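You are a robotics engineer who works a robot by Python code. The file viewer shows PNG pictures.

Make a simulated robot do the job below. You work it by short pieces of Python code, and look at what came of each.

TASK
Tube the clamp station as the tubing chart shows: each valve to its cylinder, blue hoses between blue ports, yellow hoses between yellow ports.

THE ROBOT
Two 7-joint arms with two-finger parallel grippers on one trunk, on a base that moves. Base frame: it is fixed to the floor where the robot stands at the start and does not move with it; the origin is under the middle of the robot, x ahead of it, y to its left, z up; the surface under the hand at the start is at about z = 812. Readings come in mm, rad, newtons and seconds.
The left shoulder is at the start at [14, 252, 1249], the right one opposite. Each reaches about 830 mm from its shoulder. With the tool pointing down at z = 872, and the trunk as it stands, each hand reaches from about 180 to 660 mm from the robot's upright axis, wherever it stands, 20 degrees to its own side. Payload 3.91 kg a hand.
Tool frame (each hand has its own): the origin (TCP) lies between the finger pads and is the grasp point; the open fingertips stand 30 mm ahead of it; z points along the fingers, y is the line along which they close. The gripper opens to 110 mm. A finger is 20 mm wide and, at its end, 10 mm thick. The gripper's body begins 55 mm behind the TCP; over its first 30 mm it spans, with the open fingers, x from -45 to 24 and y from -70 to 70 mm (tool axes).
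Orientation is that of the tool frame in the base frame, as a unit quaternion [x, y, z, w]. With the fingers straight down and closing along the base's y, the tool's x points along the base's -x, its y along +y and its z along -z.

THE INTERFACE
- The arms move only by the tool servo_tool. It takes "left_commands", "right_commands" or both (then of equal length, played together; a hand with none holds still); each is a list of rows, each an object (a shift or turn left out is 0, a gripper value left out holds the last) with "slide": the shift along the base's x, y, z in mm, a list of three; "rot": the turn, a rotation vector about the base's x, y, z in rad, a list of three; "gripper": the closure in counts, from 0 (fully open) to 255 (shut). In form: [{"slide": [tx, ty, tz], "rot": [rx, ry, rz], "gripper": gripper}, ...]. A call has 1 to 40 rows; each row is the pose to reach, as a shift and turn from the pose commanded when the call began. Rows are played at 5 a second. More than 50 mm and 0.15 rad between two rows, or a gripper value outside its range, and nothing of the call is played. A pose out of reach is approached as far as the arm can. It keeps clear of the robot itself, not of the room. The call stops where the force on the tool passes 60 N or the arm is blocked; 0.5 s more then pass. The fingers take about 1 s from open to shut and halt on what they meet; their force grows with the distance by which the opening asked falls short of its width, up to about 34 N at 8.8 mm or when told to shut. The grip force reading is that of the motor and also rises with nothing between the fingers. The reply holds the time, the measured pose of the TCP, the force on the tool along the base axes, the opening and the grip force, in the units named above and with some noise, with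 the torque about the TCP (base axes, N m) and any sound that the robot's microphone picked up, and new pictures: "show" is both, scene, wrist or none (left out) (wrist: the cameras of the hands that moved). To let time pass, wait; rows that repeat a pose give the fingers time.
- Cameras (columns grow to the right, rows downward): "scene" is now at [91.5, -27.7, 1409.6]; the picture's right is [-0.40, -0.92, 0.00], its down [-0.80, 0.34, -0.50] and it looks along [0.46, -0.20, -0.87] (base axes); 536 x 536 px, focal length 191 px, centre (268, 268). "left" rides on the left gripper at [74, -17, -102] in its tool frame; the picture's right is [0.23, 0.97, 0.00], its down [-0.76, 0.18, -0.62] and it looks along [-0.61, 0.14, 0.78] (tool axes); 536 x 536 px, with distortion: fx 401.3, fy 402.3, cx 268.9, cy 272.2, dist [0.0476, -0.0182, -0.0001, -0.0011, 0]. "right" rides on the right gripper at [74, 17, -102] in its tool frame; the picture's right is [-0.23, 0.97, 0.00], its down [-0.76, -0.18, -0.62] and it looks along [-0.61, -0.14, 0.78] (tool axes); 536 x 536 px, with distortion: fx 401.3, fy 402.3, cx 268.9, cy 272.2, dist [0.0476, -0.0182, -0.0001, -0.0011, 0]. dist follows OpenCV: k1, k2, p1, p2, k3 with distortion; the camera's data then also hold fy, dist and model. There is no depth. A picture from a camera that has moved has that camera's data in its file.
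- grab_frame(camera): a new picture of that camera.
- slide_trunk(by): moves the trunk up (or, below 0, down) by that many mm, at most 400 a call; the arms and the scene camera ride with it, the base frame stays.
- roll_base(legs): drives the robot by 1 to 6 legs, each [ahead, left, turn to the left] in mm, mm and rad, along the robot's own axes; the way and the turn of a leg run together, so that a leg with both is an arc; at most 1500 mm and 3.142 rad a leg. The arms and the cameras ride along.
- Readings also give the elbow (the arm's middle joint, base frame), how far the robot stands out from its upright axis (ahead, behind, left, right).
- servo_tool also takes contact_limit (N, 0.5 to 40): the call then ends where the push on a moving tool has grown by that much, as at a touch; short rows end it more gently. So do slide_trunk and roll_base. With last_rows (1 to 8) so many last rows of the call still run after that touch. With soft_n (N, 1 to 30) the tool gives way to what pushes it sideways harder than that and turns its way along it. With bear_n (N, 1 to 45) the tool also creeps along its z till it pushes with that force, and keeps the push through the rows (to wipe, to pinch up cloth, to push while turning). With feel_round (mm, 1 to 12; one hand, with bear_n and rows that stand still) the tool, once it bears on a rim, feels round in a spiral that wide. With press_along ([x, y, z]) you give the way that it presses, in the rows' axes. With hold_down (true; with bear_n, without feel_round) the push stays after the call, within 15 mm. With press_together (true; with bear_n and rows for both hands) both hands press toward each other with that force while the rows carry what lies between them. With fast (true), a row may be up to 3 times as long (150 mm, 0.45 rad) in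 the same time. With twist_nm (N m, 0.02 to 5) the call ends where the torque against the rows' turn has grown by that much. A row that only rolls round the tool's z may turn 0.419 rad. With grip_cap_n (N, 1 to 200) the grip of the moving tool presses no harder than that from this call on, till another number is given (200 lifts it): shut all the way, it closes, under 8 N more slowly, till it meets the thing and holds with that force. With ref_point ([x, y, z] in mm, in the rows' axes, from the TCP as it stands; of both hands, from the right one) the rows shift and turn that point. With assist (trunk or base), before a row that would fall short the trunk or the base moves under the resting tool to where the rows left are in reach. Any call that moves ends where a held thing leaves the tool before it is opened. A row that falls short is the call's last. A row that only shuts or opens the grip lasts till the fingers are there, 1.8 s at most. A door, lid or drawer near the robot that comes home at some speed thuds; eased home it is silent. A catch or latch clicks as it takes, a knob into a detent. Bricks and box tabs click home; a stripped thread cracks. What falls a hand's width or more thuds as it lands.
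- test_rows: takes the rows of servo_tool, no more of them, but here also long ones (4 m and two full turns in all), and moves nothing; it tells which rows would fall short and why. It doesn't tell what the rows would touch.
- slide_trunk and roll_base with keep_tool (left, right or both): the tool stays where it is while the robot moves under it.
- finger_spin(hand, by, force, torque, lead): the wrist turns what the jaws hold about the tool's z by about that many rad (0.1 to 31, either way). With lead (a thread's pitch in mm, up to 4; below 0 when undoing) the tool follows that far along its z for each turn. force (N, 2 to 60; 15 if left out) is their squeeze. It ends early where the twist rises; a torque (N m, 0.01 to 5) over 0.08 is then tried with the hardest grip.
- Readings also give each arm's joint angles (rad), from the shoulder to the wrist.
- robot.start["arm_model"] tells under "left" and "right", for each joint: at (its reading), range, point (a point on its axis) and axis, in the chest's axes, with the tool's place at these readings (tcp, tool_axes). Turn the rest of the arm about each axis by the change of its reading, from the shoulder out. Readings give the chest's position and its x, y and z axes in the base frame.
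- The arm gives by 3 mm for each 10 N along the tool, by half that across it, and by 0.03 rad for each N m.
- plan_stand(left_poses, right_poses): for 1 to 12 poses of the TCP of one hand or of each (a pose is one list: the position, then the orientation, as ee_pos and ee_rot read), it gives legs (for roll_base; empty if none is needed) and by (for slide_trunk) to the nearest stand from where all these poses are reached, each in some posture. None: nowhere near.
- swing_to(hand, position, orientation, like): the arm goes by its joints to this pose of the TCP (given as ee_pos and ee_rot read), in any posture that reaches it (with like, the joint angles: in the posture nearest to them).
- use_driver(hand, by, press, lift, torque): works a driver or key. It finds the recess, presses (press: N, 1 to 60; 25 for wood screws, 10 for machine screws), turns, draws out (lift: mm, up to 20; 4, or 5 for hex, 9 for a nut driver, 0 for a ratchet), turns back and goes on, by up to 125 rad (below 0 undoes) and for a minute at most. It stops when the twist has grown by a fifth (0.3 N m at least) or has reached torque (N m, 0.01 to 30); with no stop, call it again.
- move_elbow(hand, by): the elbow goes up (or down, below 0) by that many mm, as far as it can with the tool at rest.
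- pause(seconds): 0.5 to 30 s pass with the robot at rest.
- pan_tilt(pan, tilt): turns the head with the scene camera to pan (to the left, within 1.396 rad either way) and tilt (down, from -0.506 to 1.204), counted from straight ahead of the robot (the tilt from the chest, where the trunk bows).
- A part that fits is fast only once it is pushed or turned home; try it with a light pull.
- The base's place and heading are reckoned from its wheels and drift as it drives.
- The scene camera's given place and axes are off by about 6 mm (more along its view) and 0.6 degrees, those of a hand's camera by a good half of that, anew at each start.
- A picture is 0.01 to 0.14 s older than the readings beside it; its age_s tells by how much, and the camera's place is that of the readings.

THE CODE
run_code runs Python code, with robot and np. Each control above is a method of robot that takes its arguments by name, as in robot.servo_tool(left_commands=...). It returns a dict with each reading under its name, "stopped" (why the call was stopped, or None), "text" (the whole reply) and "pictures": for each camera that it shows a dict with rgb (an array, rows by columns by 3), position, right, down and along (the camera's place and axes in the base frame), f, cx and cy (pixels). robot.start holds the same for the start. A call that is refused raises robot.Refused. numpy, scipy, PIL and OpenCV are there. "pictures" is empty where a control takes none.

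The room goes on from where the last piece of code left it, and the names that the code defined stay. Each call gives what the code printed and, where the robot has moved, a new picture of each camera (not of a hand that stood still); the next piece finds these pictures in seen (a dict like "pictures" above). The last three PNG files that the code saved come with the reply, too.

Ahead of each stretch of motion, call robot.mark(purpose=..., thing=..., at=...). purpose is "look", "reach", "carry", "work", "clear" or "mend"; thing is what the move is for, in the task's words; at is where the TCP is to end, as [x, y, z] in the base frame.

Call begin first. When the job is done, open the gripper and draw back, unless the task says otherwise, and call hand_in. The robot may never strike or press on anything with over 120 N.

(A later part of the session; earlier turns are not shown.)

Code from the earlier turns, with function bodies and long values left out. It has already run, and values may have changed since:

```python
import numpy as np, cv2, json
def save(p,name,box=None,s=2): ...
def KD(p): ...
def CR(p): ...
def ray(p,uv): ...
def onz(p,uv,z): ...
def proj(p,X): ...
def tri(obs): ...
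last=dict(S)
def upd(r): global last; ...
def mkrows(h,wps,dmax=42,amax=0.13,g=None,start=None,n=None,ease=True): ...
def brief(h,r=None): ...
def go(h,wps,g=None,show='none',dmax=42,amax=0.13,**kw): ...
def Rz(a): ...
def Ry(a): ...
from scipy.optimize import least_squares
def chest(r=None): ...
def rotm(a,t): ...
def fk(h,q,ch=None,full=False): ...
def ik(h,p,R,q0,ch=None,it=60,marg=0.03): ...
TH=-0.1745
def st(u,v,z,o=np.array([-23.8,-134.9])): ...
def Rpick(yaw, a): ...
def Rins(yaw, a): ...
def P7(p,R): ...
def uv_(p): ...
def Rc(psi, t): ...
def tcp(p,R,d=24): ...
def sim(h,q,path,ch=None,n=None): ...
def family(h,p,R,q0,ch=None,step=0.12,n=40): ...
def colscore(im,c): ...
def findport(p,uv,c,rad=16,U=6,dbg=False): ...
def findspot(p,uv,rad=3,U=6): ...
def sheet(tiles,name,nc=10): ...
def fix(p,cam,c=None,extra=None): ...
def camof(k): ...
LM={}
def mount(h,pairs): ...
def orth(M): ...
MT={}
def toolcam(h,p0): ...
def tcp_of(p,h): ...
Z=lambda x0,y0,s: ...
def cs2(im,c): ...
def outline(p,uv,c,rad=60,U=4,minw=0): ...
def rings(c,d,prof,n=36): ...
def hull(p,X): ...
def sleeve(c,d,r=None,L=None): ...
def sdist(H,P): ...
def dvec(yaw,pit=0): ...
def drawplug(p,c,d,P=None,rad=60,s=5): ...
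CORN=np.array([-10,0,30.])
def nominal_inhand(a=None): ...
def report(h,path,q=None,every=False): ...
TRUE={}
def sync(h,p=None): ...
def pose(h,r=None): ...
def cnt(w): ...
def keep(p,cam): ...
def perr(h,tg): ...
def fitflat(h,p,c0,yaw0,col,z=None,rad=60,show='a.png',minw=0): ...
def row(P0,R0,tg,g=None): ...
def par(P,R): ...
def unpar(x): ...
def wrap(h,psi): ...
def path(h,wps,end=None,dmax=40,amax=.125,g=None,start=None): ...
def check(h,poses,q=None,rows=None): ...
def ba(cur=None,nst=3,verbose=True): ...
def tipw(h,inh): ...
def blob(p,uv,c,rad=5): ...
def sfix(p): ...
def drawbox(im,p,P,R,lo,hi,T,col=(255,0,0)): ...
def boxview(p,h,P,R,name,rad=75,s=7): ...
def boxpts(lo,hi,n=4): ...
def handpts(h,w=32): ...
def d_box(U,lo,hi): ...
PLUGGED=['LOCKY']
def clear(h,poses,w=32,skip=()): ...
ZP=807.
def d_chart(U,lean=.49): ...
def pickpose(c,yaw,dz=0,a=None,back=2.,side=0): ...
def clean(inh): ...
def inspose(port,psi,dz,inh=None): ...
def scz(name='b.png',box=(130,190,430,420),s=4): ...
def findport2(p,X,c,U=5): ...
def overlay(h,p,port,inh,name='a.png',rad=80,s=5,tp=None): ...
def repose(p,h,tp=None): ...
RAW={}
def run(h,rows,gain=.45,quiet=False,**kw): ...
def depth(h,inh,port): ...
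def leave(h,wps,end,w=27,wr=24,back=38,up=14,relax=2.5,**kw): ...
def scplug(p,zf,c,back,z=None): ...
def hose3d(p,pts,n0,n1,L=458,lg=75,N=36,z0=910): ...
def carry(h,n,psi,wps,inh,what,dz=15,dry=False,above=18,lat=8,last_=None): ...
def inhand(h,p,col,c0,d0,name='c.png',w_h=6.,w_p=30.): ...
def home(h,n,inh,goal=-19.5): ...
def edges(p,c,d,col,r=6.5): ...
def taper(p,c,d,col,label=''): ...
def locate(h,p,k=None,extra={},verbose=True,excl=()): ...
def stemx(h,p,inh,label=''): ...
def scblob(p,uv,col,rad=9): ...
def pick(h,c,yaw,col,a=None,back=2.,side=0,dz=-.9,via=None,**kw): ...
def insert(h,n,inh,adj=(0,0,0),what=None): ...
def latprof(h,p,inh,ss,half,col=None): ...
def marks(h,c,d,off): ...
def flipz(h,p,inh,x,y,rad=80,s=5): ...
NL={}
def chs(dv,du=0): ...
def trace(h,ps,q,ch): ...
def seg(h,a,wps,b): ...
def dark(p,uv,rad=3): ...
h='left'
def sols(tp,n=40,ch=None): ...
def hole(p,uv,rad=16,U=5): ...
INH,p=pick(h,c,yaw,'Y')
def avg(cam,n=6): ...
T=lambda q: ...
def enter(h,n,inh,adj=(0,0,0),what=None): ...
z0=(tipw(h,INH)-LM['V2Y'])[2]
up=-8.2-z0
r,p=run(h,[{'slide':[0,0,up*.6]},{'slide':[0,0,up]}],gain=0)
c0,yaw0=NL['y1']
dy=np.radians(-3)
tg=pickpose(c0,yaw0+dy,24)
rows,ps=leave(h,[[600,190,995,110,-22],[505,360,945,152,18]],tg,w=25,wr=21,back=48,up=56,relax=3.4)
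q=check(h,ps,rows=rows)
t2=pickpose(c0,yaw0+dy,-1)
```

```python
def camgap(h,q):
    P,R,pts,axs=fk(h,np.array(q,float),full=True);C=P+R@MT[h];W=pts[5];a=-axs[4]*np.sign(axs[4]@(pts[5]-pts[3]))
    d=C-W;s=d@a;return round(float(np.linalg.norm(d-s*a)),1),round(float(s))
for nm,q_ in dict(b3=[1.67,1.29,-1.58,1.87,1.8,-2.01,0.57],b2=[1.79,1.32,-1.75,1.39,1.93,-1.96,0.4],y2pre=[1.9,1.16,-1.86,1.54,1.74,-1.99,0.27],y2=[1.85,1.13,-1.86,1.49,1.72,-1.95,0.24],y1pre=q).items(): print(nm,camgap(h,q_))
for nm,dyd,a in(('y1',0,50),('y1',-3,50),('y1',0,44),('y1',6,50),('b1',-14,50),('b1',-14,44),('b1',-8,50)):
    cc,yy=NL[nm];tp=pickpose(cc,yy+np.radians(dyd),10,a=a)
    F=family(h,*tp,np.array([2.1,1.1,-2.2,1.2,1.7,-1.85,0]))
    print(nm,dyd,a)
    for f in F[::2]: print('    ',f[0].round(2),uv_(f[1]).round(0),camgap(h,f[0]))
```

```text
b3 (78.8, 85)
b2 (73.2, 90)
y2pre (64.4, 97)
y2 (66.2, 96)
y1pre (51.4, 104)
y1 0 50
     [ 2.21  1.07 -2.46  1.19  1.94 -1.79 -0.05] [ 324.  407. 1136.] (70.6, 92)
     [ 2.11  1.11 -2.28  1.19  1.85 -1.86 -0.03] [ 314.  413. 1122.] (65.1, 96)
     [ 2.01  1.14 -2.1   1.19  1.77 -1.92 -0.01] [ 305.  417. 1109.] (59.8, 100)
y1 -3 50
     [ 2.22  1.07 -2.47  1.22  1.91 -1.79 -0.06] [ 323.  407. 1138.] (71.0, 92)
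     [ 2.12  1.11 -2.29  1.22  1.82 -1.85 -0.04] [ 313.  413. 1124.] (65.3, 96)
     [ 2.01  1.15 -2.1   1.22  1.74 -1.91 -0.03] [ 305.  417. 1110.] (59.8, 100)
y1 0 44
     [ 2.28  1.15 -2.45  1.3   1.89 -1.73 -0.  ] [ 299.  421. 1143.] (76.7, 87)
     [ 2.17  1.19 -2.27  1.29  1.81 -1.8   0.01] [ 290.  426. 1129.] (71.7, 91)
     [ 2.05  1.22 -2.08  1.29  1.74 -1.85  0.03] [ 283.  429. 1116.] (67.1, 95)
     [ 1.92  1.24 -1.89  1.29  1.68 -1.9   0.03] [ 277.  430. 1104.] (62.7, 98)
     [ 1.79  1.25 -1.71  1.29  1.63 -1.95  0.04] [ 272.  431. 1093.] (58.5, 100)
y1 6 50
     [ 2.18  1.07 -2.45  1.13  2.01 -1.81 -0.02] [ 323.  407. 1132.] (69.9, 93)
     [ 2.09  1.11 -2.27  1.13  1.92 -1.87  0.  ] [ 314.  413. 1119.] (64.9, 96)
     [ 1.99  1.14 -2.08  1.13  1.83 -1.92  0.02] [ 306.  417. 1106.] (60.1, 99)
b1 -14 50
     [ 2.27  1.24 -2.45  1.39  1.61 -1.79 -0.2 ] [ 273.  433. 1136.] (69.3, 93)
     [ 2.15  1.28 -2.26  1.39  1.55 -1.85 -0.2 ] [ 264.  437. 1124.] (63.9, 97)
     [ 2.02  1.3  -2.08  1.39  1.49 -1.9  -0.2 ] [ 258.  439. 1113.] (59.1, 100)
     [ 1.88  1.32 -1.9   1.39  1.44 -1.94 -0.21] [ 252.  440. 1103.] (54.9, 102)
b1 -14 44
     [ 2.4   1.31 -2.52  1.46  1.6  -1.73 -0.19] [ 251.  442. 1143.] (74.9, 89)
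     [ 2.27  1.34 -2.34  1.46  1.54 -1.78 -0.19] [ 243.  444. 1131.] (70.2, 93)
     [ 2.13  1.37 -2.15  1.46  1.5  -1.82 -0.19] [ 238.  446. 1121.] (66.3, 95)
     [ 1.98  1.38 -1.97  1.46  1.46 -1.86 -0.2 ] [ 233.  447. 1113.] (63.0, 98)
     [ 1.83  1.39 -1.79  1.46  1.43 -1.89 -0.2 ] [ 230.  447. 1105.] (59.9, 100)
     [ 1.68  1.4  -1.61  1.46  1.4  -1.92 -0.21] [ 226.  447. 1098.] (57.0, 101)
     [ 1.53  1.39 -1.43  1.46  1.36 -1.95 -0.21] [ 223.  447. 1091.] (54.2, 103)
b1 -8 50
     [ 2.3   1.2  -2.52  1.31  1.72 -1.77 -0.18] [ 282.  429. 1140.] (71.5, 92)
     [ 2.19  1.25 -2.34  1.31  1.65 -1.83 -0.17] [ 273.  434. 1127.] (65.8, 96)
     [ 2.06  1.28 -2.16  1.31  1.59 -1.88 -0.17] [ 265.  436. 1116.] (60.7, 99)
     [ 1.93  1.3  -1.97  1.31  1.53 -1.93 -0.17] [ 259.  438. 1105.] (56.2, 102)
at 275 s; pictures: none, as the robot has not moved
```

```python
qn=np.array(last['left_joint angles']);F=family(h,*pose(h),qn,step=.1)
dy=np.radians(-2);A1=47
tg=pickpose(c0,yaw0+dy,22,a=A1)
rows,ps=leave(h,[[600,190,995,110,-22],[505,360,940,152,16]],tg,w=25,wr=21,back=48,up=56,relax=3.4)
print(uv_(last['left_elbow']),uv_(fk(h,qn,full=True)[2][3]))
for f in F:
    if f[0][2]<qn[2]+.05:
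        q=f[0];G=[];E=[]
        for tp in ps: q,_,_=ik(h,*tp,q,it=30,marg=0);G.append(camgap(h,q)[0] if camgap(h,q)[1]>40 else 200);E.append(uv_(fk(h,q,full=True)[2][3])[1])
        print(f[0].round(2),uv_(f[1]).round(0),'->',q.round(2),'gap',min(G),G[-1],'elb v %.0f'%max(E))
```

```text
[ 365.74  366.97 1075.5 ] [ 368.02  367.02 1076.74]
[ 2.48  0.7  -2.48  1.67  2.78 -0.58 -1.38] [ 397.  325. 1220.] -> [ 2.34  1.09 -2.57  1.28  1.94 -1.75 -0.04] gap 74.9 74.9 elb v 422
[ 2.46  0.72 -2.43  1.67  2.71 -0.59 -1.33] [ 395.  330. 1214.] -> [ 2.34  1.09 -2.57  1.28  1.94 -1.75 -0.04] gap 74.9 74.9 elb v 422
[ 2.43  0.74 -2.39  1.67  2.65 -0.6  -1.28] [ 393.  334. 1207.] -> [ 2.34  1.09 -2.57  1.28  1.94 -1.75 -0.04] gap 74.9 74.9 elb v 422
[ 2.4   0.76 -2.34  1.67  2.58 -0.62 -1.23] [ 391.  339. 1199.] -> [ 2.34  1.09 -2.57  1.28  1.94 -1.75 -0.04] gap 74.9 74.9 elb v 422
[ 2.37  0.78 -2.29  1.67  2.52 -0.64 -1.19] [ 390.  343. 1192.] -> [ 2.34  1.09 -2.57  1.28  1.94 -1.75 -0.04] gap 74.9 74.9 elb v 422
[ 2.34  0.8  -2.24  1.67  2.46 -0.66 -1.15] [ 388.  347. 1184.] -> [ 2.34  1.09 -2.57  1.28  1.94 -1.75 -0.04] gap 74.9 74.9 elb v 422
[ 2.3   0.82 -2.18  1.67  2.4  -0.68 -1.11] [ 386.  351. 1176.] -> [ 2.34  1.09 -2.57  1.28  1.94 -1.75 -0.04] gap 74.9 74.9 elb v 422
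[ 2.27  0.84 -2.13  1.67  2.35 -0.7  -1.07] [ 384.  354. 1168.] -> [ 2.34  1.09 -2.57  1.28  1.94 -1.75 -0.04] gap 74.9 74.9 elb v 422
[ 2.23  0.85 -2.07  1.67  2.29 -0.72 -1.04] [ 382.  358. 1159.] -> [ 2.34  1.09 -2.57  1.28  1.94 -1.75 -0.04] gap 74.9 74.9 elb v 426
[ 2.19  0.87 -2.01  1.67  2.24 -0.75 -1.01] [ 380.  360. 1150.] -> [ 2.33  1.1  -2.54  1.28  1.92 -1.76 -0.04] gap 73.9 73.9 elb v 429
[ 2.14  0.88 -1.94  1.67  2.19 -0.77 -0.98] [ 379.  363. 1142.] -> [ 2.28  1.13 -2.44  1.28  1.87 -1.8  -0.03] gap 70.8 70.8 elb v 432
[ 2.1   0.89 -1.88  1.67  2.15 -0.8  -0.95] [ 377.  365. 1133.] -> [ 2.22  1.15 -2.34  1.28  1.83 -1.83 -0.02] gap 67.9 67.9 elb v 433
[ 2.05  0.9  -1.81  1.67  2.1  -0.83 -0.93] [ 375.  366. 1124.] -> [ 2.17  1.17 -2.25  1.28  1.79 -1.86 -0.01] gap 65.2 65.2 elb v 435
[ 2.    0.9  -1.74  1.67  2.06 -0.86 -0.9 ] [ 374.  367. 1115.] -> [ 2.11  1.19 -2.16  1.28  1.76 -1.89 -0.  ] gap 62.8 62.8 elb v 436
[ 1.95  0.91 -1.67  1.67  2.02 -0.89 -0.89] [ 372.  368. 1106.] -> [ 2.05  1.2  -2.07  1.28  1.73 -1.92  0.  ] gap 60.4 60.4 elb v 436
[ 1.9   0.91 -1.6   1.67  1.98 -0.92 -0.87] [ 370.  369. 1096.] -> [ 1.99  1.21 -1.99  1.28  1.7  -1.94  0.01] gap 58.2 58.2 elb v 437
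[ 1.85  0.91 -1.53  1.67  1.95 -0.95 -0.85] [ 369.  369. 1087.] -> [ 1.94  1.22 -1.9   1.28  1.67 -1.96  0.01] gap 56.1 56.1 elb v 437
[ 1.8   0.91 -1.46  1.67  1.91 -0.98 -0.84] [ 367.  368. 1078.] -> [ 1.88  1.23 -1.82  1.28  1.64 -1.98  0.01] gap 54.1 54.1 elb v 437
at 275 s; pictures: none, as the robot has not moved
```

```python
robot.mark(purpose='clear',thing='yellow hose at VALVE 2',at=ps[2][0].tolist())
r,p=run(h,rows[:2],gain=0)
r=upd(robot.move_elbow(hand=h,by=68));print(r['left_joint angles'],uv_(r['left_elbow']),r['left_force'],r['stopped'])
sync(h);print(par(*pose(h)))
x=par(*pose(h));a=np.radians(x[3])
rows,ps=path(h,[x+[48*np.cos(a),48*np.sin(a),56,0,0],[600,190,995,110,-22],[505,360,940,152,16]],end=tg,g=cnt(25))
for r_ in rows[:2]: r_['gripper']=cnt(21)
q=check(h,ps,rows=rows);print(camgap(h,q))
robot.mark(purpose='reach',thing='second yellow hose, near end',at=pickpose(c0,yaw0,0,a=A1)[0].tolist())
r,p=run(h,rows);print(last['stands out'],camgap(h,last['left_joint angles']))
c,yaw=fitflat(h,repose(p,h),c0,yaw0,'Y',rad=45)
sc=scz('b.png',(80,180,380,400),4)
```

```text
t 276.1 tcp [626.6  57.3 901.1] dev [ 0.5 -0.4 -0.4] F [0.0, -0.1, 0.1] w 21.5 gf 0.1 q [ 1.79  0.91 -1.46  1.66  1.91 -0.98 -0.85] elb [ 366.  370. 1074.] heard None stop None
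[2.157, 0.874, -1.962, 1.667, 2.21, -0.763, -0.988] [ 377.19  363.1  1141.4 ] [-0.3, -0.4, 0.7] None
[628.75  36.33 881.51  98.15 -39.89]
check n 21 q [ 2.31  1.13 -2.47  1.29  1.88 -1.79 -0.03] elb widest [ 263.  432. 1190.] minz 1145 marg j3 0.10 err 0.0 wrist umax 607 dq 0.11 every row is in reach
(71.2, 92)
t 282.1 tcp [425.4 447.8 848.5] dev [-1.7 -0.3 -2. ] F [0.7, -0.5, 0.7] w 25.2 gf 0.0 q [ 2.21  1.16 -2.31  1.28  1.82 -1.85 -0.02] elb [ 299.  421. 1130.] heard None stop None
[653.0, 294.0, 634.0, 433.0] (66.3, 95)
plug [410.43 449.2  807.  ] yaw 179.4 res 0.23 n 220
at 282 s; pictures: scene, left, a.png, b.png
```

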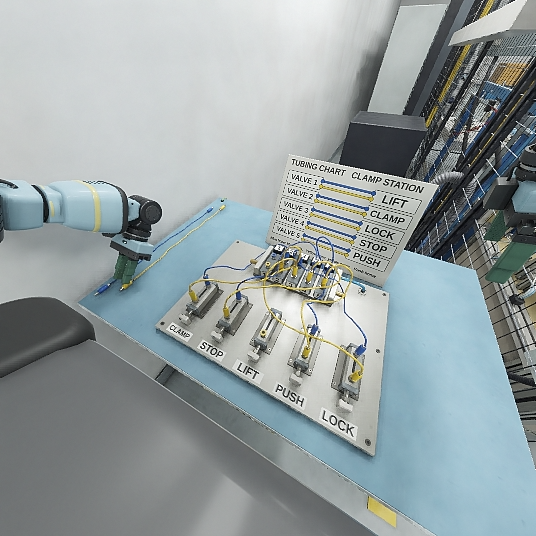

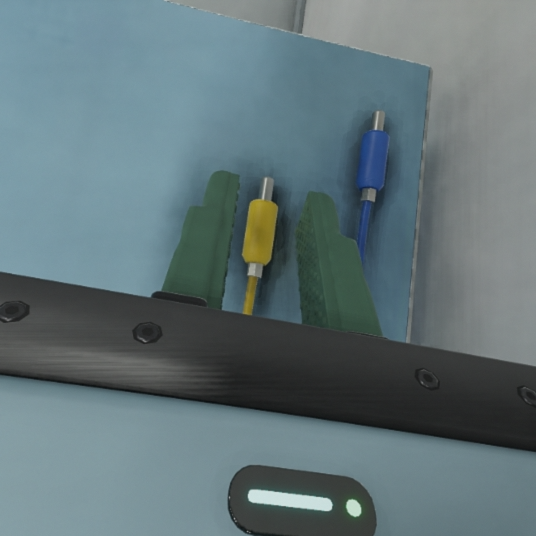

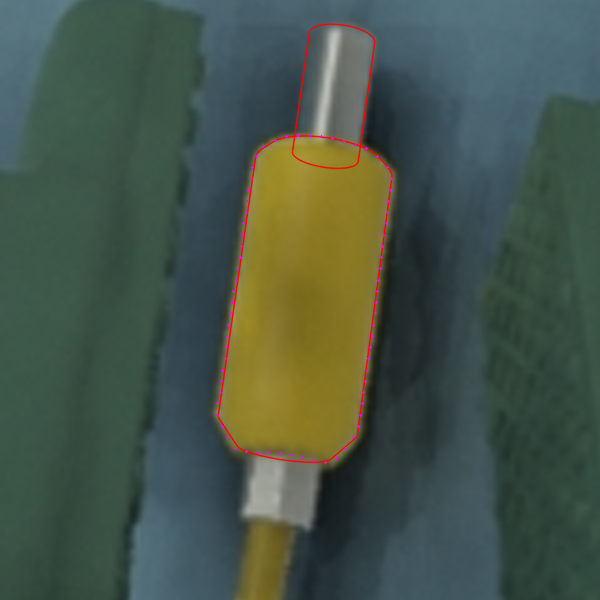

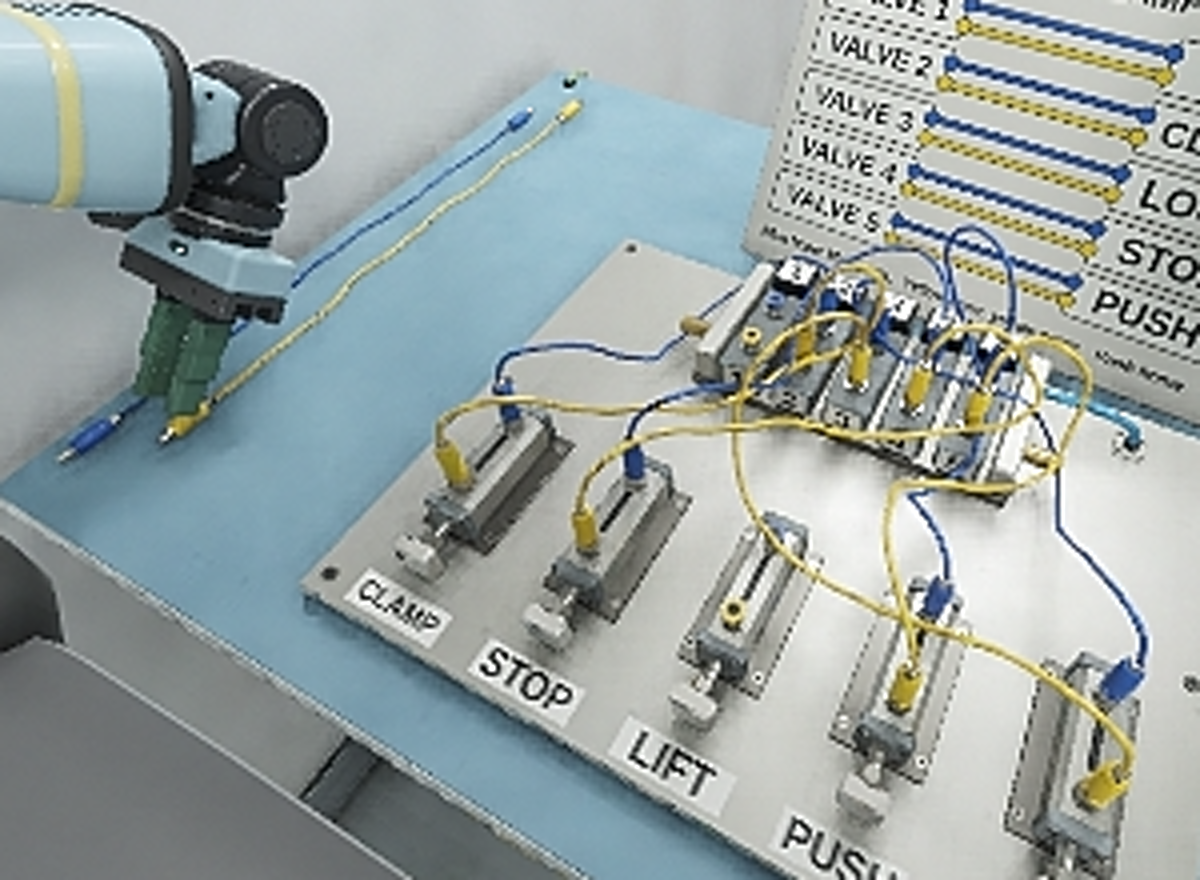

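```python
pp=repose(p,h);py1=pp
NL['b1']=fitflat(h,pp,onz(fix(pp,h),np.array([373,160.]),ZP),TH+np.radians(178),'B',rad=45,show=None)
INH,p=pick(h,c,yaw+dy,'Y',a=A1)
x=par(*pose(h))
wps=[x+[-8,-6,62,-5,-14],[374,392,1005,150,-6],[405,190,1005,115,-34]]
carry(h,'LIFTY',102,wps,INH,'yellow hose to LIFT',last_=[(-5,36,62),(-1,7,20)],dry=True)
```

```text
plug [367.6 498.5 807. ] yaw 178.1 res 0.16 n 205
t 283.5 tcp [427.5 449.5 830.8] dev [0.2 1.1 3.2] F [-0.6, 0.2, 0.6] w 11.4 gf 33.9 q [ 2.08  1.15 -2.21  1.23  1.79 -1.82 -0.03] elb [ 300.  418. 1118.] heard None stop None
   corner z 801.3 read 803.0 height 5.3
inhand [-4.49  0.   28.14] [0.68 0.   0.73] dx 0.4 res 0.33 n 50
check n 22 q [ 2.52  1.08 -2.4   2.45  1.45 -0.4  -0.08] elb widest [ 144.  459. 1117.] minz 1052 marg j6 0.00 err 0.0 wrist umax 554 dq 0.22 every row is in reach
clear {'fing-cyl2': 17, 'body-STOPB': 20, 'body-STOPY': 21, 'fing-LIFTB': 31, 'cam-STOPY': 32, 'fing-STOPY': 35}
at 284 s; pictures: scene, left, c.png
```

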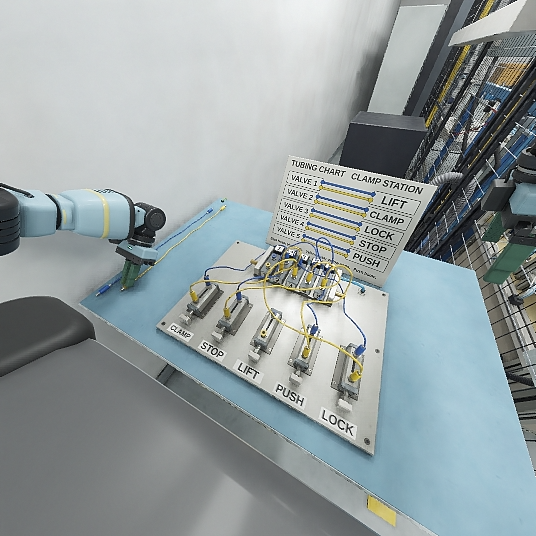

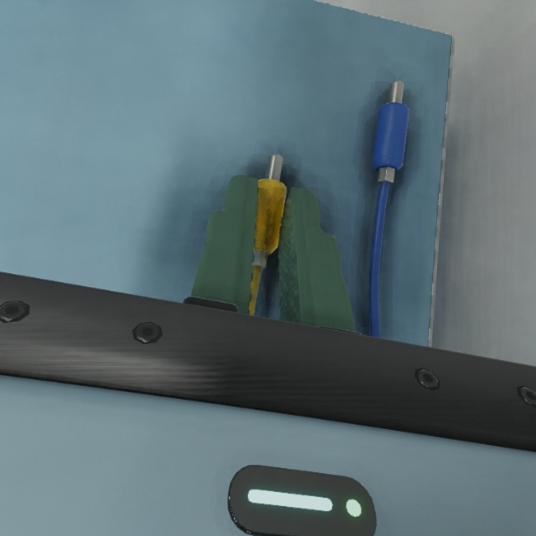

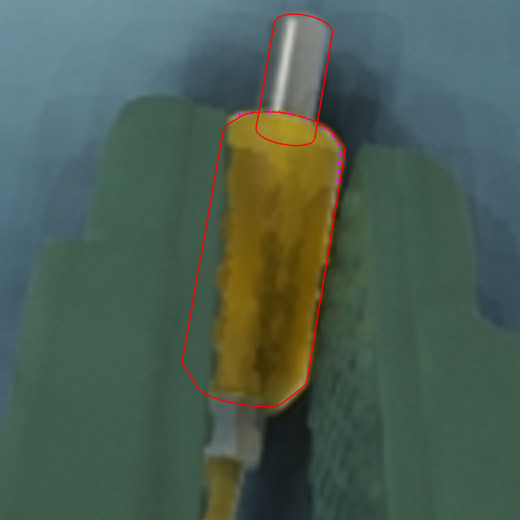

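```python
def zfit(h,pp,c0,yaw0,col):
    pf=fix(pp,h);P=outline(pf,proj(pf,c0),col,55);out=[]
    for z in np.arange(803,811.1,1):
        ray=c0-pf['position'];c1=pf['position']+ray*(z-pf['position'][2])/ray[2]
        f=least_squares(lambda y:sdist(hull(pf,sleeve(c1+[(y[0]-1)*10,(y[1]-1)*10,0],dvec(yaw0+y[2]-1))),P),np.ones(3),loss='soft_l1',f_scale=.3,diff_step=3e-3)
        out.append((z,round(f.cost,1),uv_(c1+[(f.x[0]-1)*10,(f.x[1]-1)*10,0])[:2].round(1).tolist()))
    print(out)
zfit(h,repose(p,h),*NL['b1'],'B');zfit(h,py1,*NL['b1'],'B');zfit(h,py1,c,yaw,'Y')
for nm,pp_,px in(('now',repose(p,h),(452,36)),('pre',py1,(431,67))): print(nm,uv_(onz(fix(pp_,h),np.array(px,float),800.3)))
print(robot.grab_frame(camera=h)['pictures'][h]['position'],p['position'])
```

```text
[(np.float64(803.0), np.float64(47.0), [364.8, 500.1]), (np.float64(804.0), np.float64(44.5), [365.4, 499.7]), (np.float64(805.0), np.float64(42.7), [366.1, 499.2]), (np.float64(806.0), np.float64(41.9), [366.8, 498.7]), (np.float64(807.0), np.float64(42.5), [367.4, 498.3]), (np.float64(808.0), np.float64(44.8), [368.1, 497.8]), (np.float64(809.0), np.float64(49.0), [368.7, 497.4]), (np.float64(810.0), np.float64(54.9), [369.4, 496.9]), (np.float64(811.0), np.float64(62.3), [370.0, 496.5])]
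[(np.float64(803.0), np.float64(29.0), [365.3, 500.1]), (np.float64(804.0), np.float64(27.5), [365.9, 499.7]), (np.float64(805.0), np.float64(26.6), [366.5, 499.3]), (np.float64(806.0), np.float64(26.4), [367.0, 498.9]), (np.float64(807.0), np.float64(27.2), [367.6, 498.5]), (np.float64(808.0), np.float64(29.2), [368.2, 498.1]), (np.float64(809.0), np.float64(32.3), [368.7, 497.7]), (np.float64(810.0), np.float64(36.5), [369.2, 497.3]), (np.float64(811.0), np.float64(41.5), [369.8, 496.9])]
[(np.float64(803.0), np.float64(25.0), [409.2, 449.6]), (np.float64(804.0), np.float64(19.5), [409.5, 449.5]), (np.float64(805.0), np.float64(15.0), [409.8, 449.4]), (np.float64(806.0), np.float64(11.4), [410.1, 449.3]), (np.float64(807.0), np.float64(9.1), [410.4, 449.2]), (np.float64(808.0), np.float64(8.3), [410.7, 449.1]), (np.float64(809.0), np.float64(9.1), [411.0, 449.0]), (np.float64(810.0), np.float64(11.6), [411.3, 448.9]), (np.float64(811.0), np.float64(15.6), [411.6, 448.8])]
now [307.35 527.61 800.3 ]
pre [307.07 528.43 800.3 ]
[495.3 211.9 954.5] [495.3 211.9 954.5]
at 284 s; pictures: none, as the robot has not moved
```

```python
d0=INH[1];n0=np.cross([0,1,0],d0)
INH=clean(inhand(h,p,'Y',CORN+d0*2+n0*5.9,d0,name=None))
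def show(h,ps,q=None):
    q=np.array(last[h+'_joint angles']) if q is None else q
    for tp in ps:
        q,ep,_=ik(h,*tp,q,it=30,marg=0);pts=fk(h,q,full=True)[2];print(par(*tp).round(0),q.round(2),camgap(h,q),uv_(pts[3]).round(0),uv_(pts[5]).round(0),round(ep,1))
wps=[x+[-8,-8,40,-6,-18],[376,385,985,135,-12],[412,200,1005,102,-38]]
tgI=inspose(LM['LIFTY'],93,15,INH);xi=par(*tgI)
rows,ps=path(h,wps+[xi+[-3,36,62,0,0],xi+[-1,7,20,0,0]],end=tgI);show(h,ps+[inspose(LM['LIFTY'],93,-11,INH)])
```

```text
inhand [-4.22  0.   27.55] [0.68 0.   0.73] dx 0.1 res 0.42 n 49
[409. 449. 815. 176.  43.] [ 2.13  1.21 -2.2   1.34  1.75 -1.8   0.01] (71.3, 92) [ 285.  428. 1126.] [554. 440. 976.] 0.0
[406. 446. 829. 174.  36.] [ 2.23  1.33 -2.18  1.5   1.68 -1.77  0.04] (74.2, 90) [ 250.  443. 1133.] [ 531.  434. 1007.] 0.0
[403. 442. 845. 172.  30.] [ 2.31  1.44 -2.15  1.64  1.61 -1.77  0.04] (74.9, 89) [ 214.  452. 1133.] [ 506.  427. 1036.] 0.0
[399. 438. 863. 168.  24.] [ 2.38  1.55 -2.11  1.77  1.54 -1.78  0.02] (73.3, 90) [ 180.  458. 1128.] [ 480.  421. 1065.] 0.0
[395. 433. 884. 164.  18.] [ 2.44  1.65 -2.05  1.88  1.5  -1.8  -0.03] (70.2, 93) [ 150.  459. 1119.] [ 455.  416. 1093.] 0.0
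[390. 427. 906. 160.  12.] [ 2.49  1.74 -1.99  1.97  1.49 -1.82 -0.11] (66.8, 95) [ 124.  458. 1109.] [ 430.  413. 1120.] 0.0
[386. 421. 927. 155.   7.] [ 2.53  1.81 -1.93  2.03  1.5  -1.84 -0.2 ] (64.3, 97) [ 104.  456. 1098.] [ 406.  412. 1144.] 0.0
[382. 414. 947. 150.   2.] [ 2.57  1.87 -1.87  2.08  1.53 -1.86 -0.29] (63.2, 98) [  88.  452. 1089.] [ 385.  412. 1165.] 0.0
[379. 405. 964. 145.  -3.] [ 2.61  1.92 -1.82  2.11  1.58 -1.86 -0.38] (63.8, 97) [  77.  449. 1080.] [ 366.  414. 1182.] 0.0
[377. 395. 977. 140.  -8.] [ 2.64  1.95 -1.79  2.13  1.64 -1.86 -0.47] (66.4, 95) [  69.  446. 1072.] [ 351.  417. 1193.] 0.0
[376. 384. 986. 134. -13.] [ 2.67  1.98 -1.77  2.14  1.7  -1.84 -0.56] (70.7, 92) [  62.  443. 1065.] [ 340.  421. 1197.] 0.0
[378. 367. 990. 129. -17.] [ 2.7   2.   -1.78  2.15  1.76 -1.8  -0.63] (75.9, 88) [  60.  441. 1059.] [ 335.  420. 1197.] 0.0
[382. 344. 995. 124. -22.] [ 2.72  2.   -1.8   2.17  1.83 -1.76 -0.69] (81.2, 83) [  61.  440. 1056.] [ 335.  415. 1195.] 0.0
[388. 316. 998. 118. -26.] [ 2.74  1.99 -1.84  2.19  1.9  -1.7  -0.74] (86.7, 77) [  66.  442. 1056.] [ 341.  405. 1192.] 0.0
[ 395.  284. 1001.  113.  -31.] [ 2.76  1.96 -1.9   2.22  1.97 -1.63 -0.77] (92.7, 70) [  76.  445. 1059.] [ 351.  390. 1187.] 0.0
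[ 404.  245. 1004.  107.  -35.] [ 2.77  1.91 -1.96  2.25  2.04 -1.53 -0.8 ] (99.3, 60) [  91.  449. 1068.] [ 366.  367. 1180.] 0.0
[ 411.  205. 1005.  102.  -38.] [ 2.78  1.83 -2.04  2.28  2.09 -1.42 -0.81] (105.3, 49) [ 111.  454. 1083.] [ 382.  339. 1175.] 0.0
[ 418.  165. 1003.   99.  -40.] [ 2.77  1.73 -2.1   2.32  2.11 -1.28 -0.8 ] (110.3, 37) [ 134.  458. 1102.] [ 395.  306. 1168.] 0.0
[424. 126. 997.  97. -41.] [ 2.75  1.62 -2.16  2.35  2.12 -1.13 -0.78] (114.3, 21) [ 163.  459. 1126.] [ 407.  272. 1159.] 0.0
[429.  88. 988.  95. -42.] [ 2.71  1.48 -2.21  2.38  2.11 -0.97 -0.77] (116.2, 4) [ 198.  455. 1151.] [ 417.  237. 1147.] 0.0
[434.  51. 975.  93. -43.] [ 2.66  1.34 -2.24  2.39  2.09 -0.8  -0.73] (115.5, -13) [ 238.  443. 1175.] [ 425.  202. 1132.] 0.0
[437.  19. 953.  93. -43.] [ 2.59  1.2  -2.27  2.4   2.01 -0.64 -0.65] (112.5, -29) [ 276.  427. 1190.] [ 429.  171. 1109.] 0.0
[438.   1. 918.  93. -43.] [ 2.51  1.09 -2.33  2.38  1.88 -0.5  -0.58] (107.8, -43) [ 308.  411. 1191.] [ 430.  152. 1074.] 0.1
[439.  -3. 904.  93. -43.] [ 2.48  1.06 -2.35  2.37  1.84 -0.45 -0.56] (105.9, -48) [ 318.  405. 1189.] [ 431.  148. 1061.] 0.0
[439.  -3. 878.  93. -43.] [ 2.42  1.03 -2.38  2.35  1.78 -0.39 -0.56] (102.8, -54) [ 328.  400. 1181.] [ 431.  148. 1035.] 0.0
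at 284 s; pictures: none, as the robot has not moved
```

```python
wps=[x+[-8,-8,40,-8,-18],[390,425,900,150,10],[376,380,985,126,-14],[412,200,1005,100,-38]]
p=carry(h,'LIFTY',94,wps,INH,'yellow hose to LIFT',last_=[(-3,36,62),(-1,7,20)]);print(last['stands out'])
sc=scz('b.png',(130,185,350,385),5)
```

```text
check n 25 q [ 2.45  1.08 -2.31  2.38  1.79 -0.46 -0.5 ] elb widest [ 141.  459. 1115.] minz 1062 marg j4 0.11 err 0.1 wrist umax 555 dq 0.16 every row is in reach
clear {'fing-cyl2': 17, 'body-STOPB': 21, 'body-STOPY': 24, 'cam-STOPY': 27, 'cam-CLAMPY': 28, 'fing-LIFTB': 29}
t 288.9 tcp [438.1  17.3 923.4] dev [ 0.7 -1.6  1.6] F [0.3, -0.2, -0.2] w 11.3 gf 34.1 q [ 2.24  1.15 -2.05  2.38  1.72 -0.59 -0.45] elb [ 303.  419. 1152.] heard None stop None
seen {'LIFTY': 0.0} shift [-0.37 -0.48  1.05]
tip-port [-0.01 -1.22 16.79] axis [ 0. -0. -1.]
[653.0, 293.0, 615.0, 433.0]
at 289 s; pictures: scene, left, a.png, b.png
```

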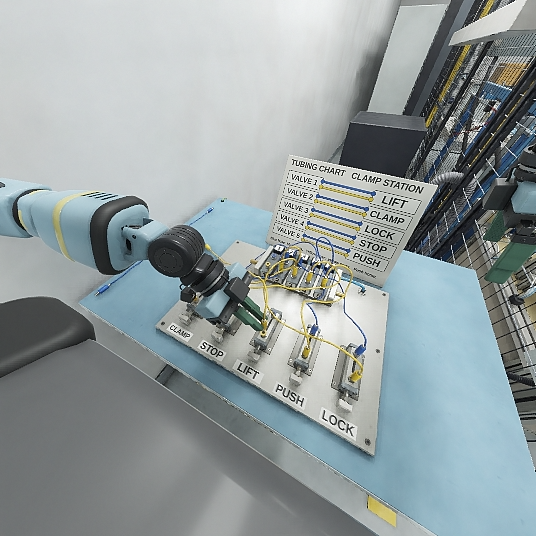

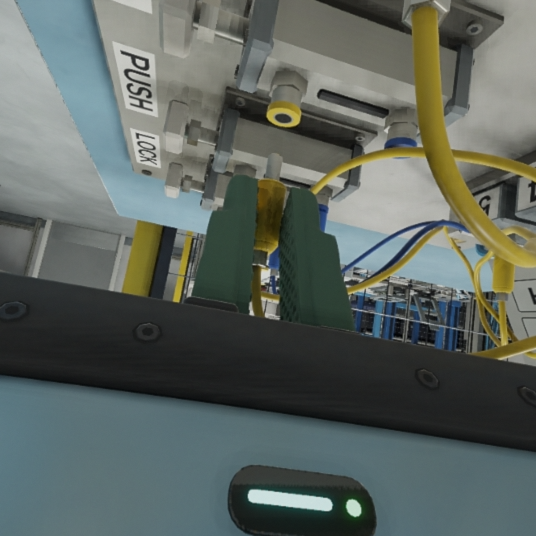

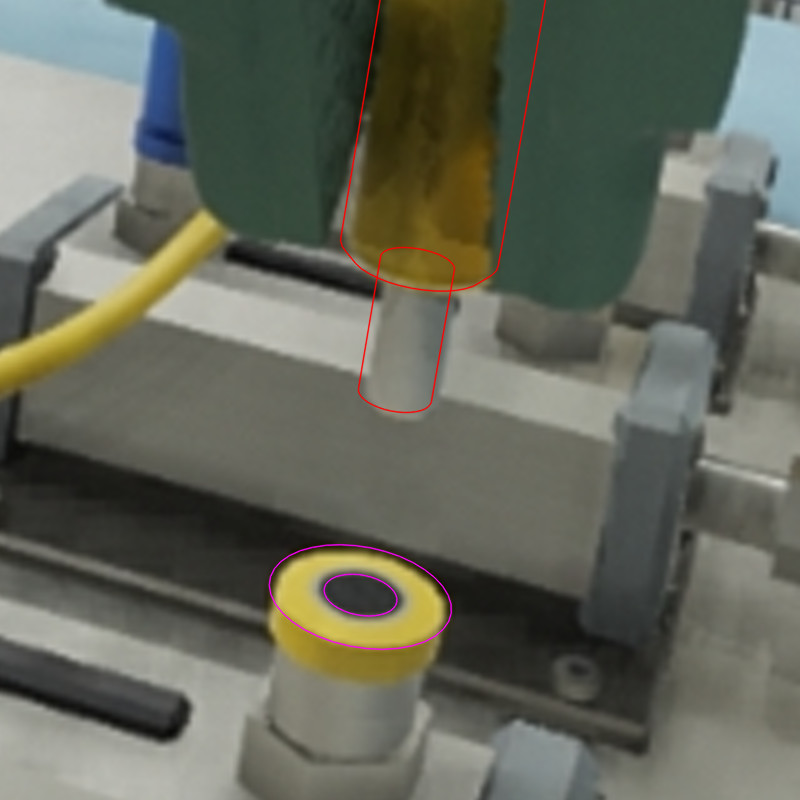

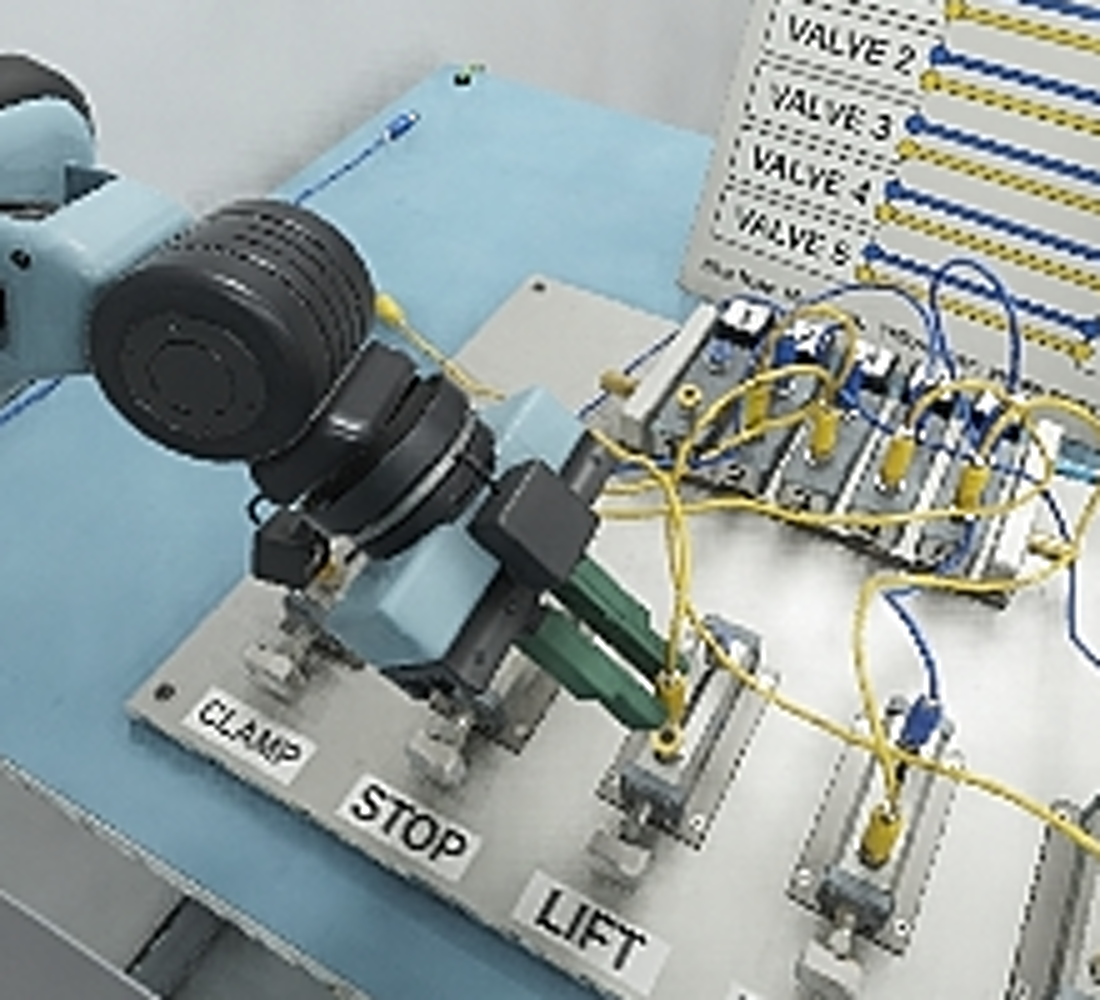

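```python
pf=fix(repose(p,h),h);ex={}
for n in('sPUSHnl','sPUSHfl'):
    u=dark(p,proj(pf,LM[n]),2);print(n,u,proj(pf,LM[n]));ex[n]=u
T2,D=locate(h,repose(p,h),extra=ex)
save(p,'c.png',(220,85,380,160),6)
print(T2[0]-pose(h)[0])
```

```text
sPUSHnl [239.87 102.55] [239.62 102.75]
sPUSHfl [359.49 138.41] [360.36 138.52]
seen {'LIFTY': 0.1, 'sPUSHnl': 0.2, 'sPUSHfl': 0.4} shift [0.   0.91 0.54]
[0.   0.91 0.54]
at 289 s; pictures: c.png
```

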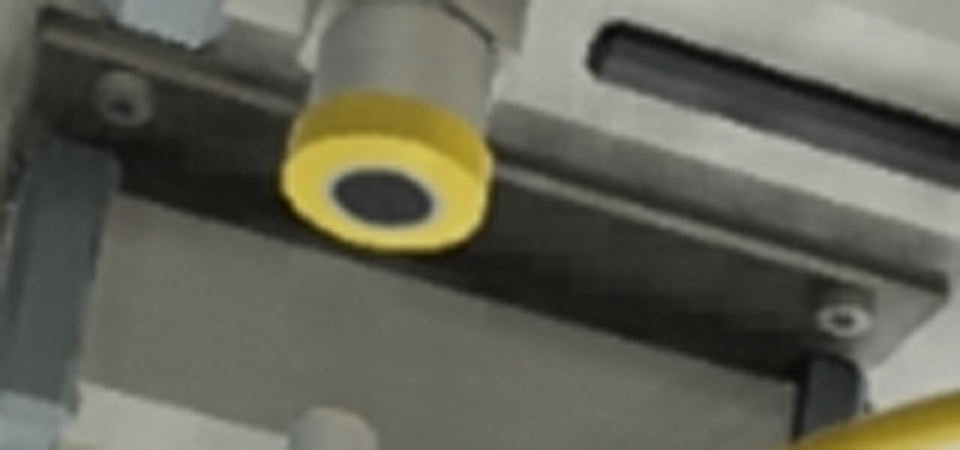

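```python
T2,D=locate(h,repose(p,h),extra={'sPUSHnl':np.array([240.,102.1]),'sPUSHfl':np.array([360.3,137.6])})
TRUE[h]=T2;print(tipw(h,INH)-LM['LIFTY'])
def home2(h,n,inh):
    ok,p=home(h,n,inh)
    if not ok and last.get('heard') is None and depth(h,inh,LM[n])[2]<-8 and last[h+'_force'][2]>8:
        r,p=run(h,[{'slide':[0,0,-1.5]},{'slide':[0,0,-3]},{'slide':[0,0,-4]}],contact_limit=12,gain=0);print(depth(h,inh,LM[n]))
        if 'snap' in str(r.get('heard')):
            up=-8.2-(tipw(h,inh)-LM[n])[2];r,p=run(h,[{'slide':[0,0,up*.6]},{'slide':[0,0,up]}],gain=0);print(depth(h,inh,LM[n]))
            ok=r[h+'_force'][2]<-3.5
            if ok: PLUGGED.append(n)
    return ok,p
ok,p=insert(h,'LIFTY',INH,adj=st(.45,0,0)-st(0,0,0),what='push yellow hose home into LIFT')
overlay(h,p,LM['LIFTY'],INH,tp=RAW[h]);sc=scz('b.png',(170,210,310,350),7)
```

```text
seen {'LIFTY': 0.3, 'sPUSHnl': 0.2, 'sPUSHfl': 0.3} shift [-0.03  0.56  0.34]
[-0.04 -0.75 17.17]
t 291.1 tcp [437.5  19.4 900.3] dev [0.  0.5 0.1] F [-0.2, 2.5, 6.2] w 11.3 gf 33.9 q [ 2.27  1.13 -2.13  2.37  1.69 -0.54 -0.46] elb [ 310.  415. 1142.] heard None stop None
   depth [ 0.66  0.51 -6.45]
t 292.2 tcp [437.4  20.  895.5] dev [0.1 1.2 8.3] F [-0.1, 3.9, 23.2] w 11.4 gf 33.9 q [ 2.24  1.14 -2.13  2.37  1.68 -0.52 -0.49] elb [ 311.  416. 1137.] heard snap stop None
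   depth [  0.89   0.46 -10.84]
t 292.8 tcp [437.   18.7 895.7] dev [-0.5 -0.1 -3. ] F [0.2, 0.5, -5.0] w 11.3 gf 33.9 q [ 2.25  1.13 -2.13  2.37  1.67 -0.54 -0.45] elb [ 315.  412. 1137.] heard None stop None
   depth [ -0.01   0.12 -11.13]
tip-port [ -0.01   0.12 -11.13] axis [ 0.  0. -1.]
at 293 s; pictures: scene, left, a.png, b.png
```

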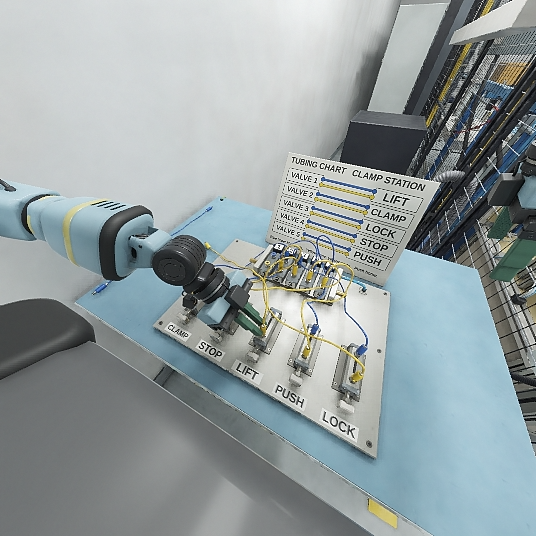

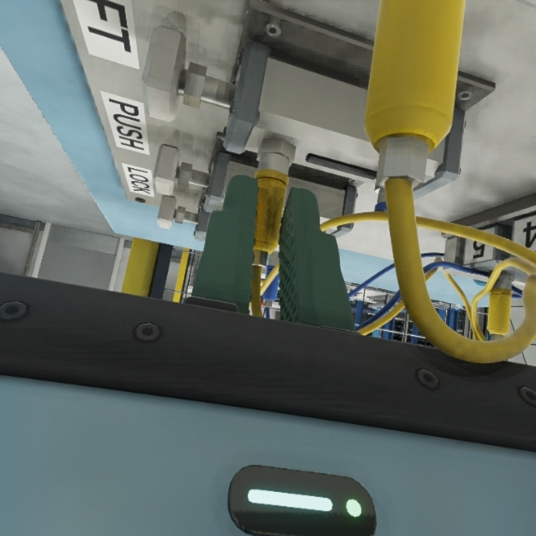

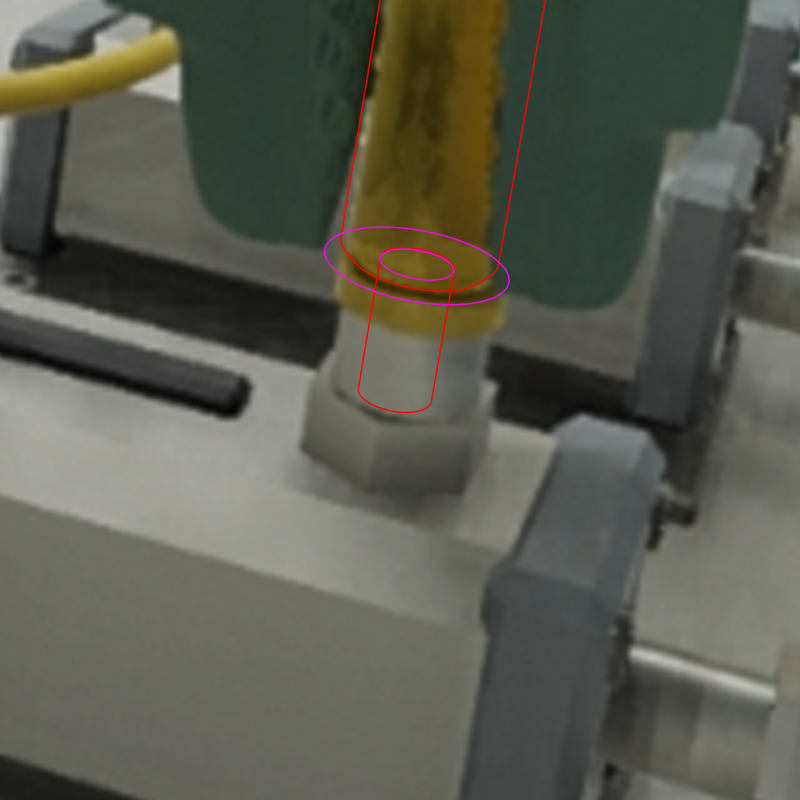

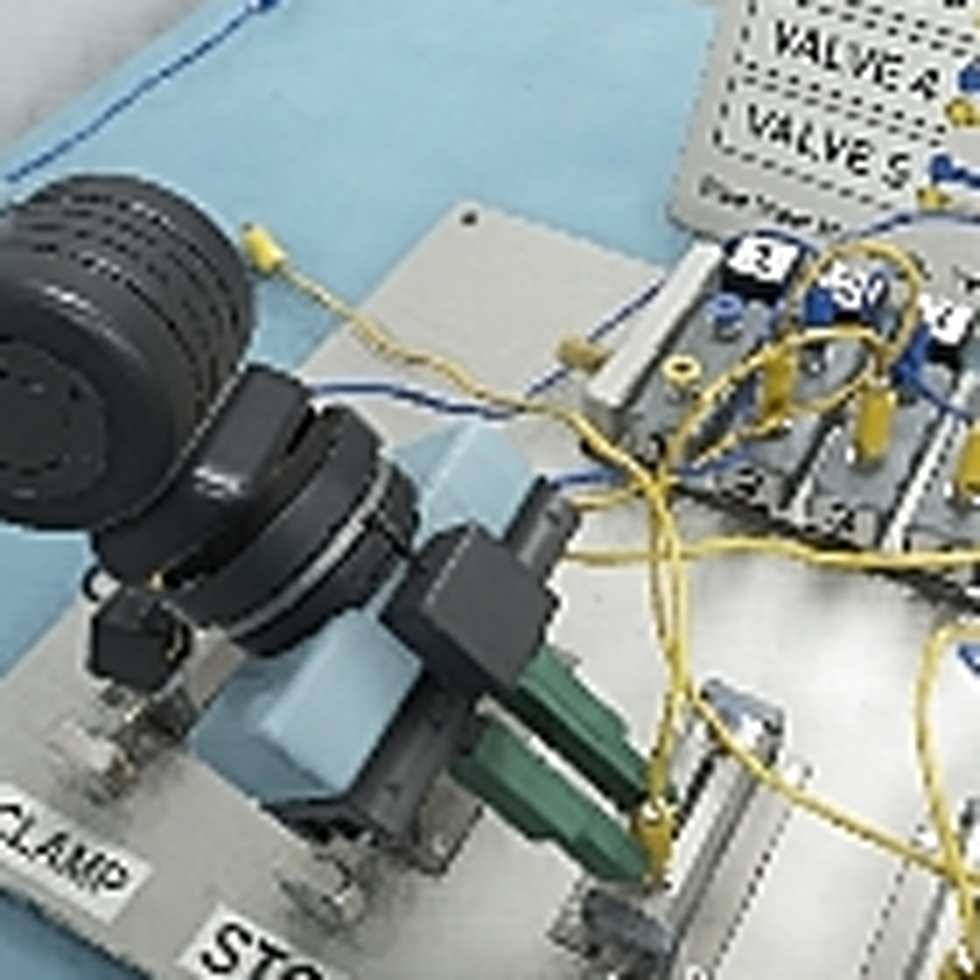

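```python
Zf=Z(170,210,7)
c0,yaw0=scplug(sc,Zf,(262,248),(300,283))
c0=c0+st(-5,-2,0)-st(0,0,0)
tg=pickpose(c0,yaw0,28)
rows,ps=leave(h,[[465,170,1005,90,-22],[585,305,945,78,22]],tg,w=27,wr=23,back=45,up=58,relax=3.)
check(h,ps,rows=rows);clear(h,ps[1:]+[pickpose(c0,yaw0,-1)],27);show(h,ps[::2])
```

```text
scene plug [662.61 339.39 807.  ] yaw 71
check n 18 q [ 2.23  0.78 -2.28  1.63  0.91 -1.48 -0.86] elb widest [ 219.  450. 1143.] minz 1141 marg j4 0.11 err 0.0 wrist umax 603 dq 0.18 every row is in reach
clear {'motor-plate': 15, 'motor-table': 26, 'fing-plate': 28, 'body-plate': 32, 'fing-LIFTY': 34, 'body-table': 43}
[437.   8. 896.  94. -43.] [ 2.29  1.19 -2.1   2.39  1.76 -0.59 -0.53] (111.7, -32) [ 293.  423. 1141.] [ 426.  160. 1052.] 0.0
[437.  60. 951.  94. -42.] [ 2.44  1.39 -2.02  2.38  2.02 -0.86 -0.72] (116.0, -7) [ 232.  447. 1142.] [ 427.  209. 1110.] 0.0
[450. 125. 991.  92. -32.] [ 2.58  1.43 -1.94  2.26  2.09 -1.22 -0.76] (112.1, 31) [ 217.  449. 1150.] [ 446.  243. 1174.] 0.0
[ 472.  185. 1004.   89.  -18.] [ 2.64  1.37 -1.92  2.12  2.02 -1.48 -0.83] (102.8, 54) [ 231.  445. 1165.] [ 473.  258. 1210.] 0.0
[505. 235. 993.  86.  -5.] [ 2.63  1.28 -1.95  2.    1.85 -1.6  -0.94] (99.4, 60) [ 255.  435. 1178.] [ 507.  259. 1210.] 0.1
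[545. 275. 973.  82.   8.] [ 2.59  1.18 -2.01  1.9   1.65 -1.63 -1.03] (100.8, 58) [ 284.  421. 1187.] [ 541.  249. 1189.] 0.0
[583. 304. 947.  78.  21.] [ 2.53  1.07 -2.08  1.84  1.43 -1.6  -1.06] (102.9, 54) [ 315.  404. 1190.] [ 568.  231. 1152.] 0.0
[618. 323. 906.  75.  34.] [ 2.43  0.96 -2.17  1.78  1.2  -1.55 -1.01] (104.0, 52) [ 349.  382. 1182.] [ 586.  208. 1088.] 0.0
[652. 336. 846.  71.  48.] [ 2.27  0.81 -2.27  1.66  0.95 -1.48 -0.88] (103.7, 52) [ 391.  348. 1154.] [601. 187. 996.] 0.0
at 293 s; pictures: scene
```

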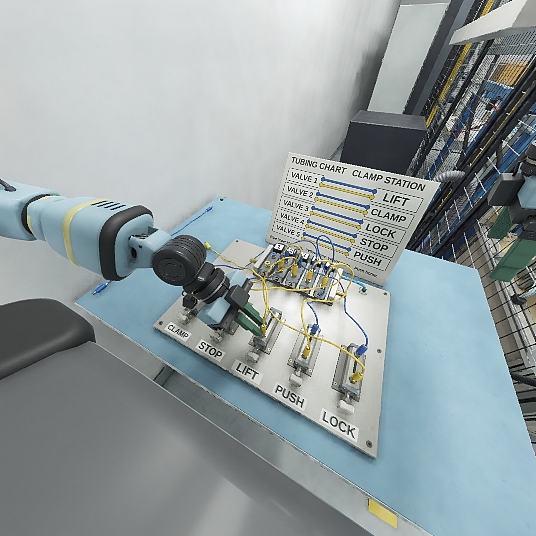

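```python
robot.mark(purpose='reach',thing='second yellow hose, far end',at=pickpose(c0,yaw0,0)[0].tolist())
r,p=run(h,rows)
c,yaw=fitflat(h,repose(p,h),c0,yaw0,'Y',rad=45)
sc=scz('b.png',(170,210,330,370),6)
```

```text
t 297.3 tcp [651.6 319.7 854.3] dev [ 0.1 -0.2 -1.4] F [-0.6, -0.6, 0.4] w 27.3 gf 0.2 q [ 2.13  0.81 -2.15  1.61  0.85 -1.53 -0.9 ] elb [ 393.  348. 1129.] heard None stop None
plug [658.72 335.   807.  ] yaw 63.1 res 0.27 n 207
at 297 s; pictures: scene, left, a.png, b.png
```

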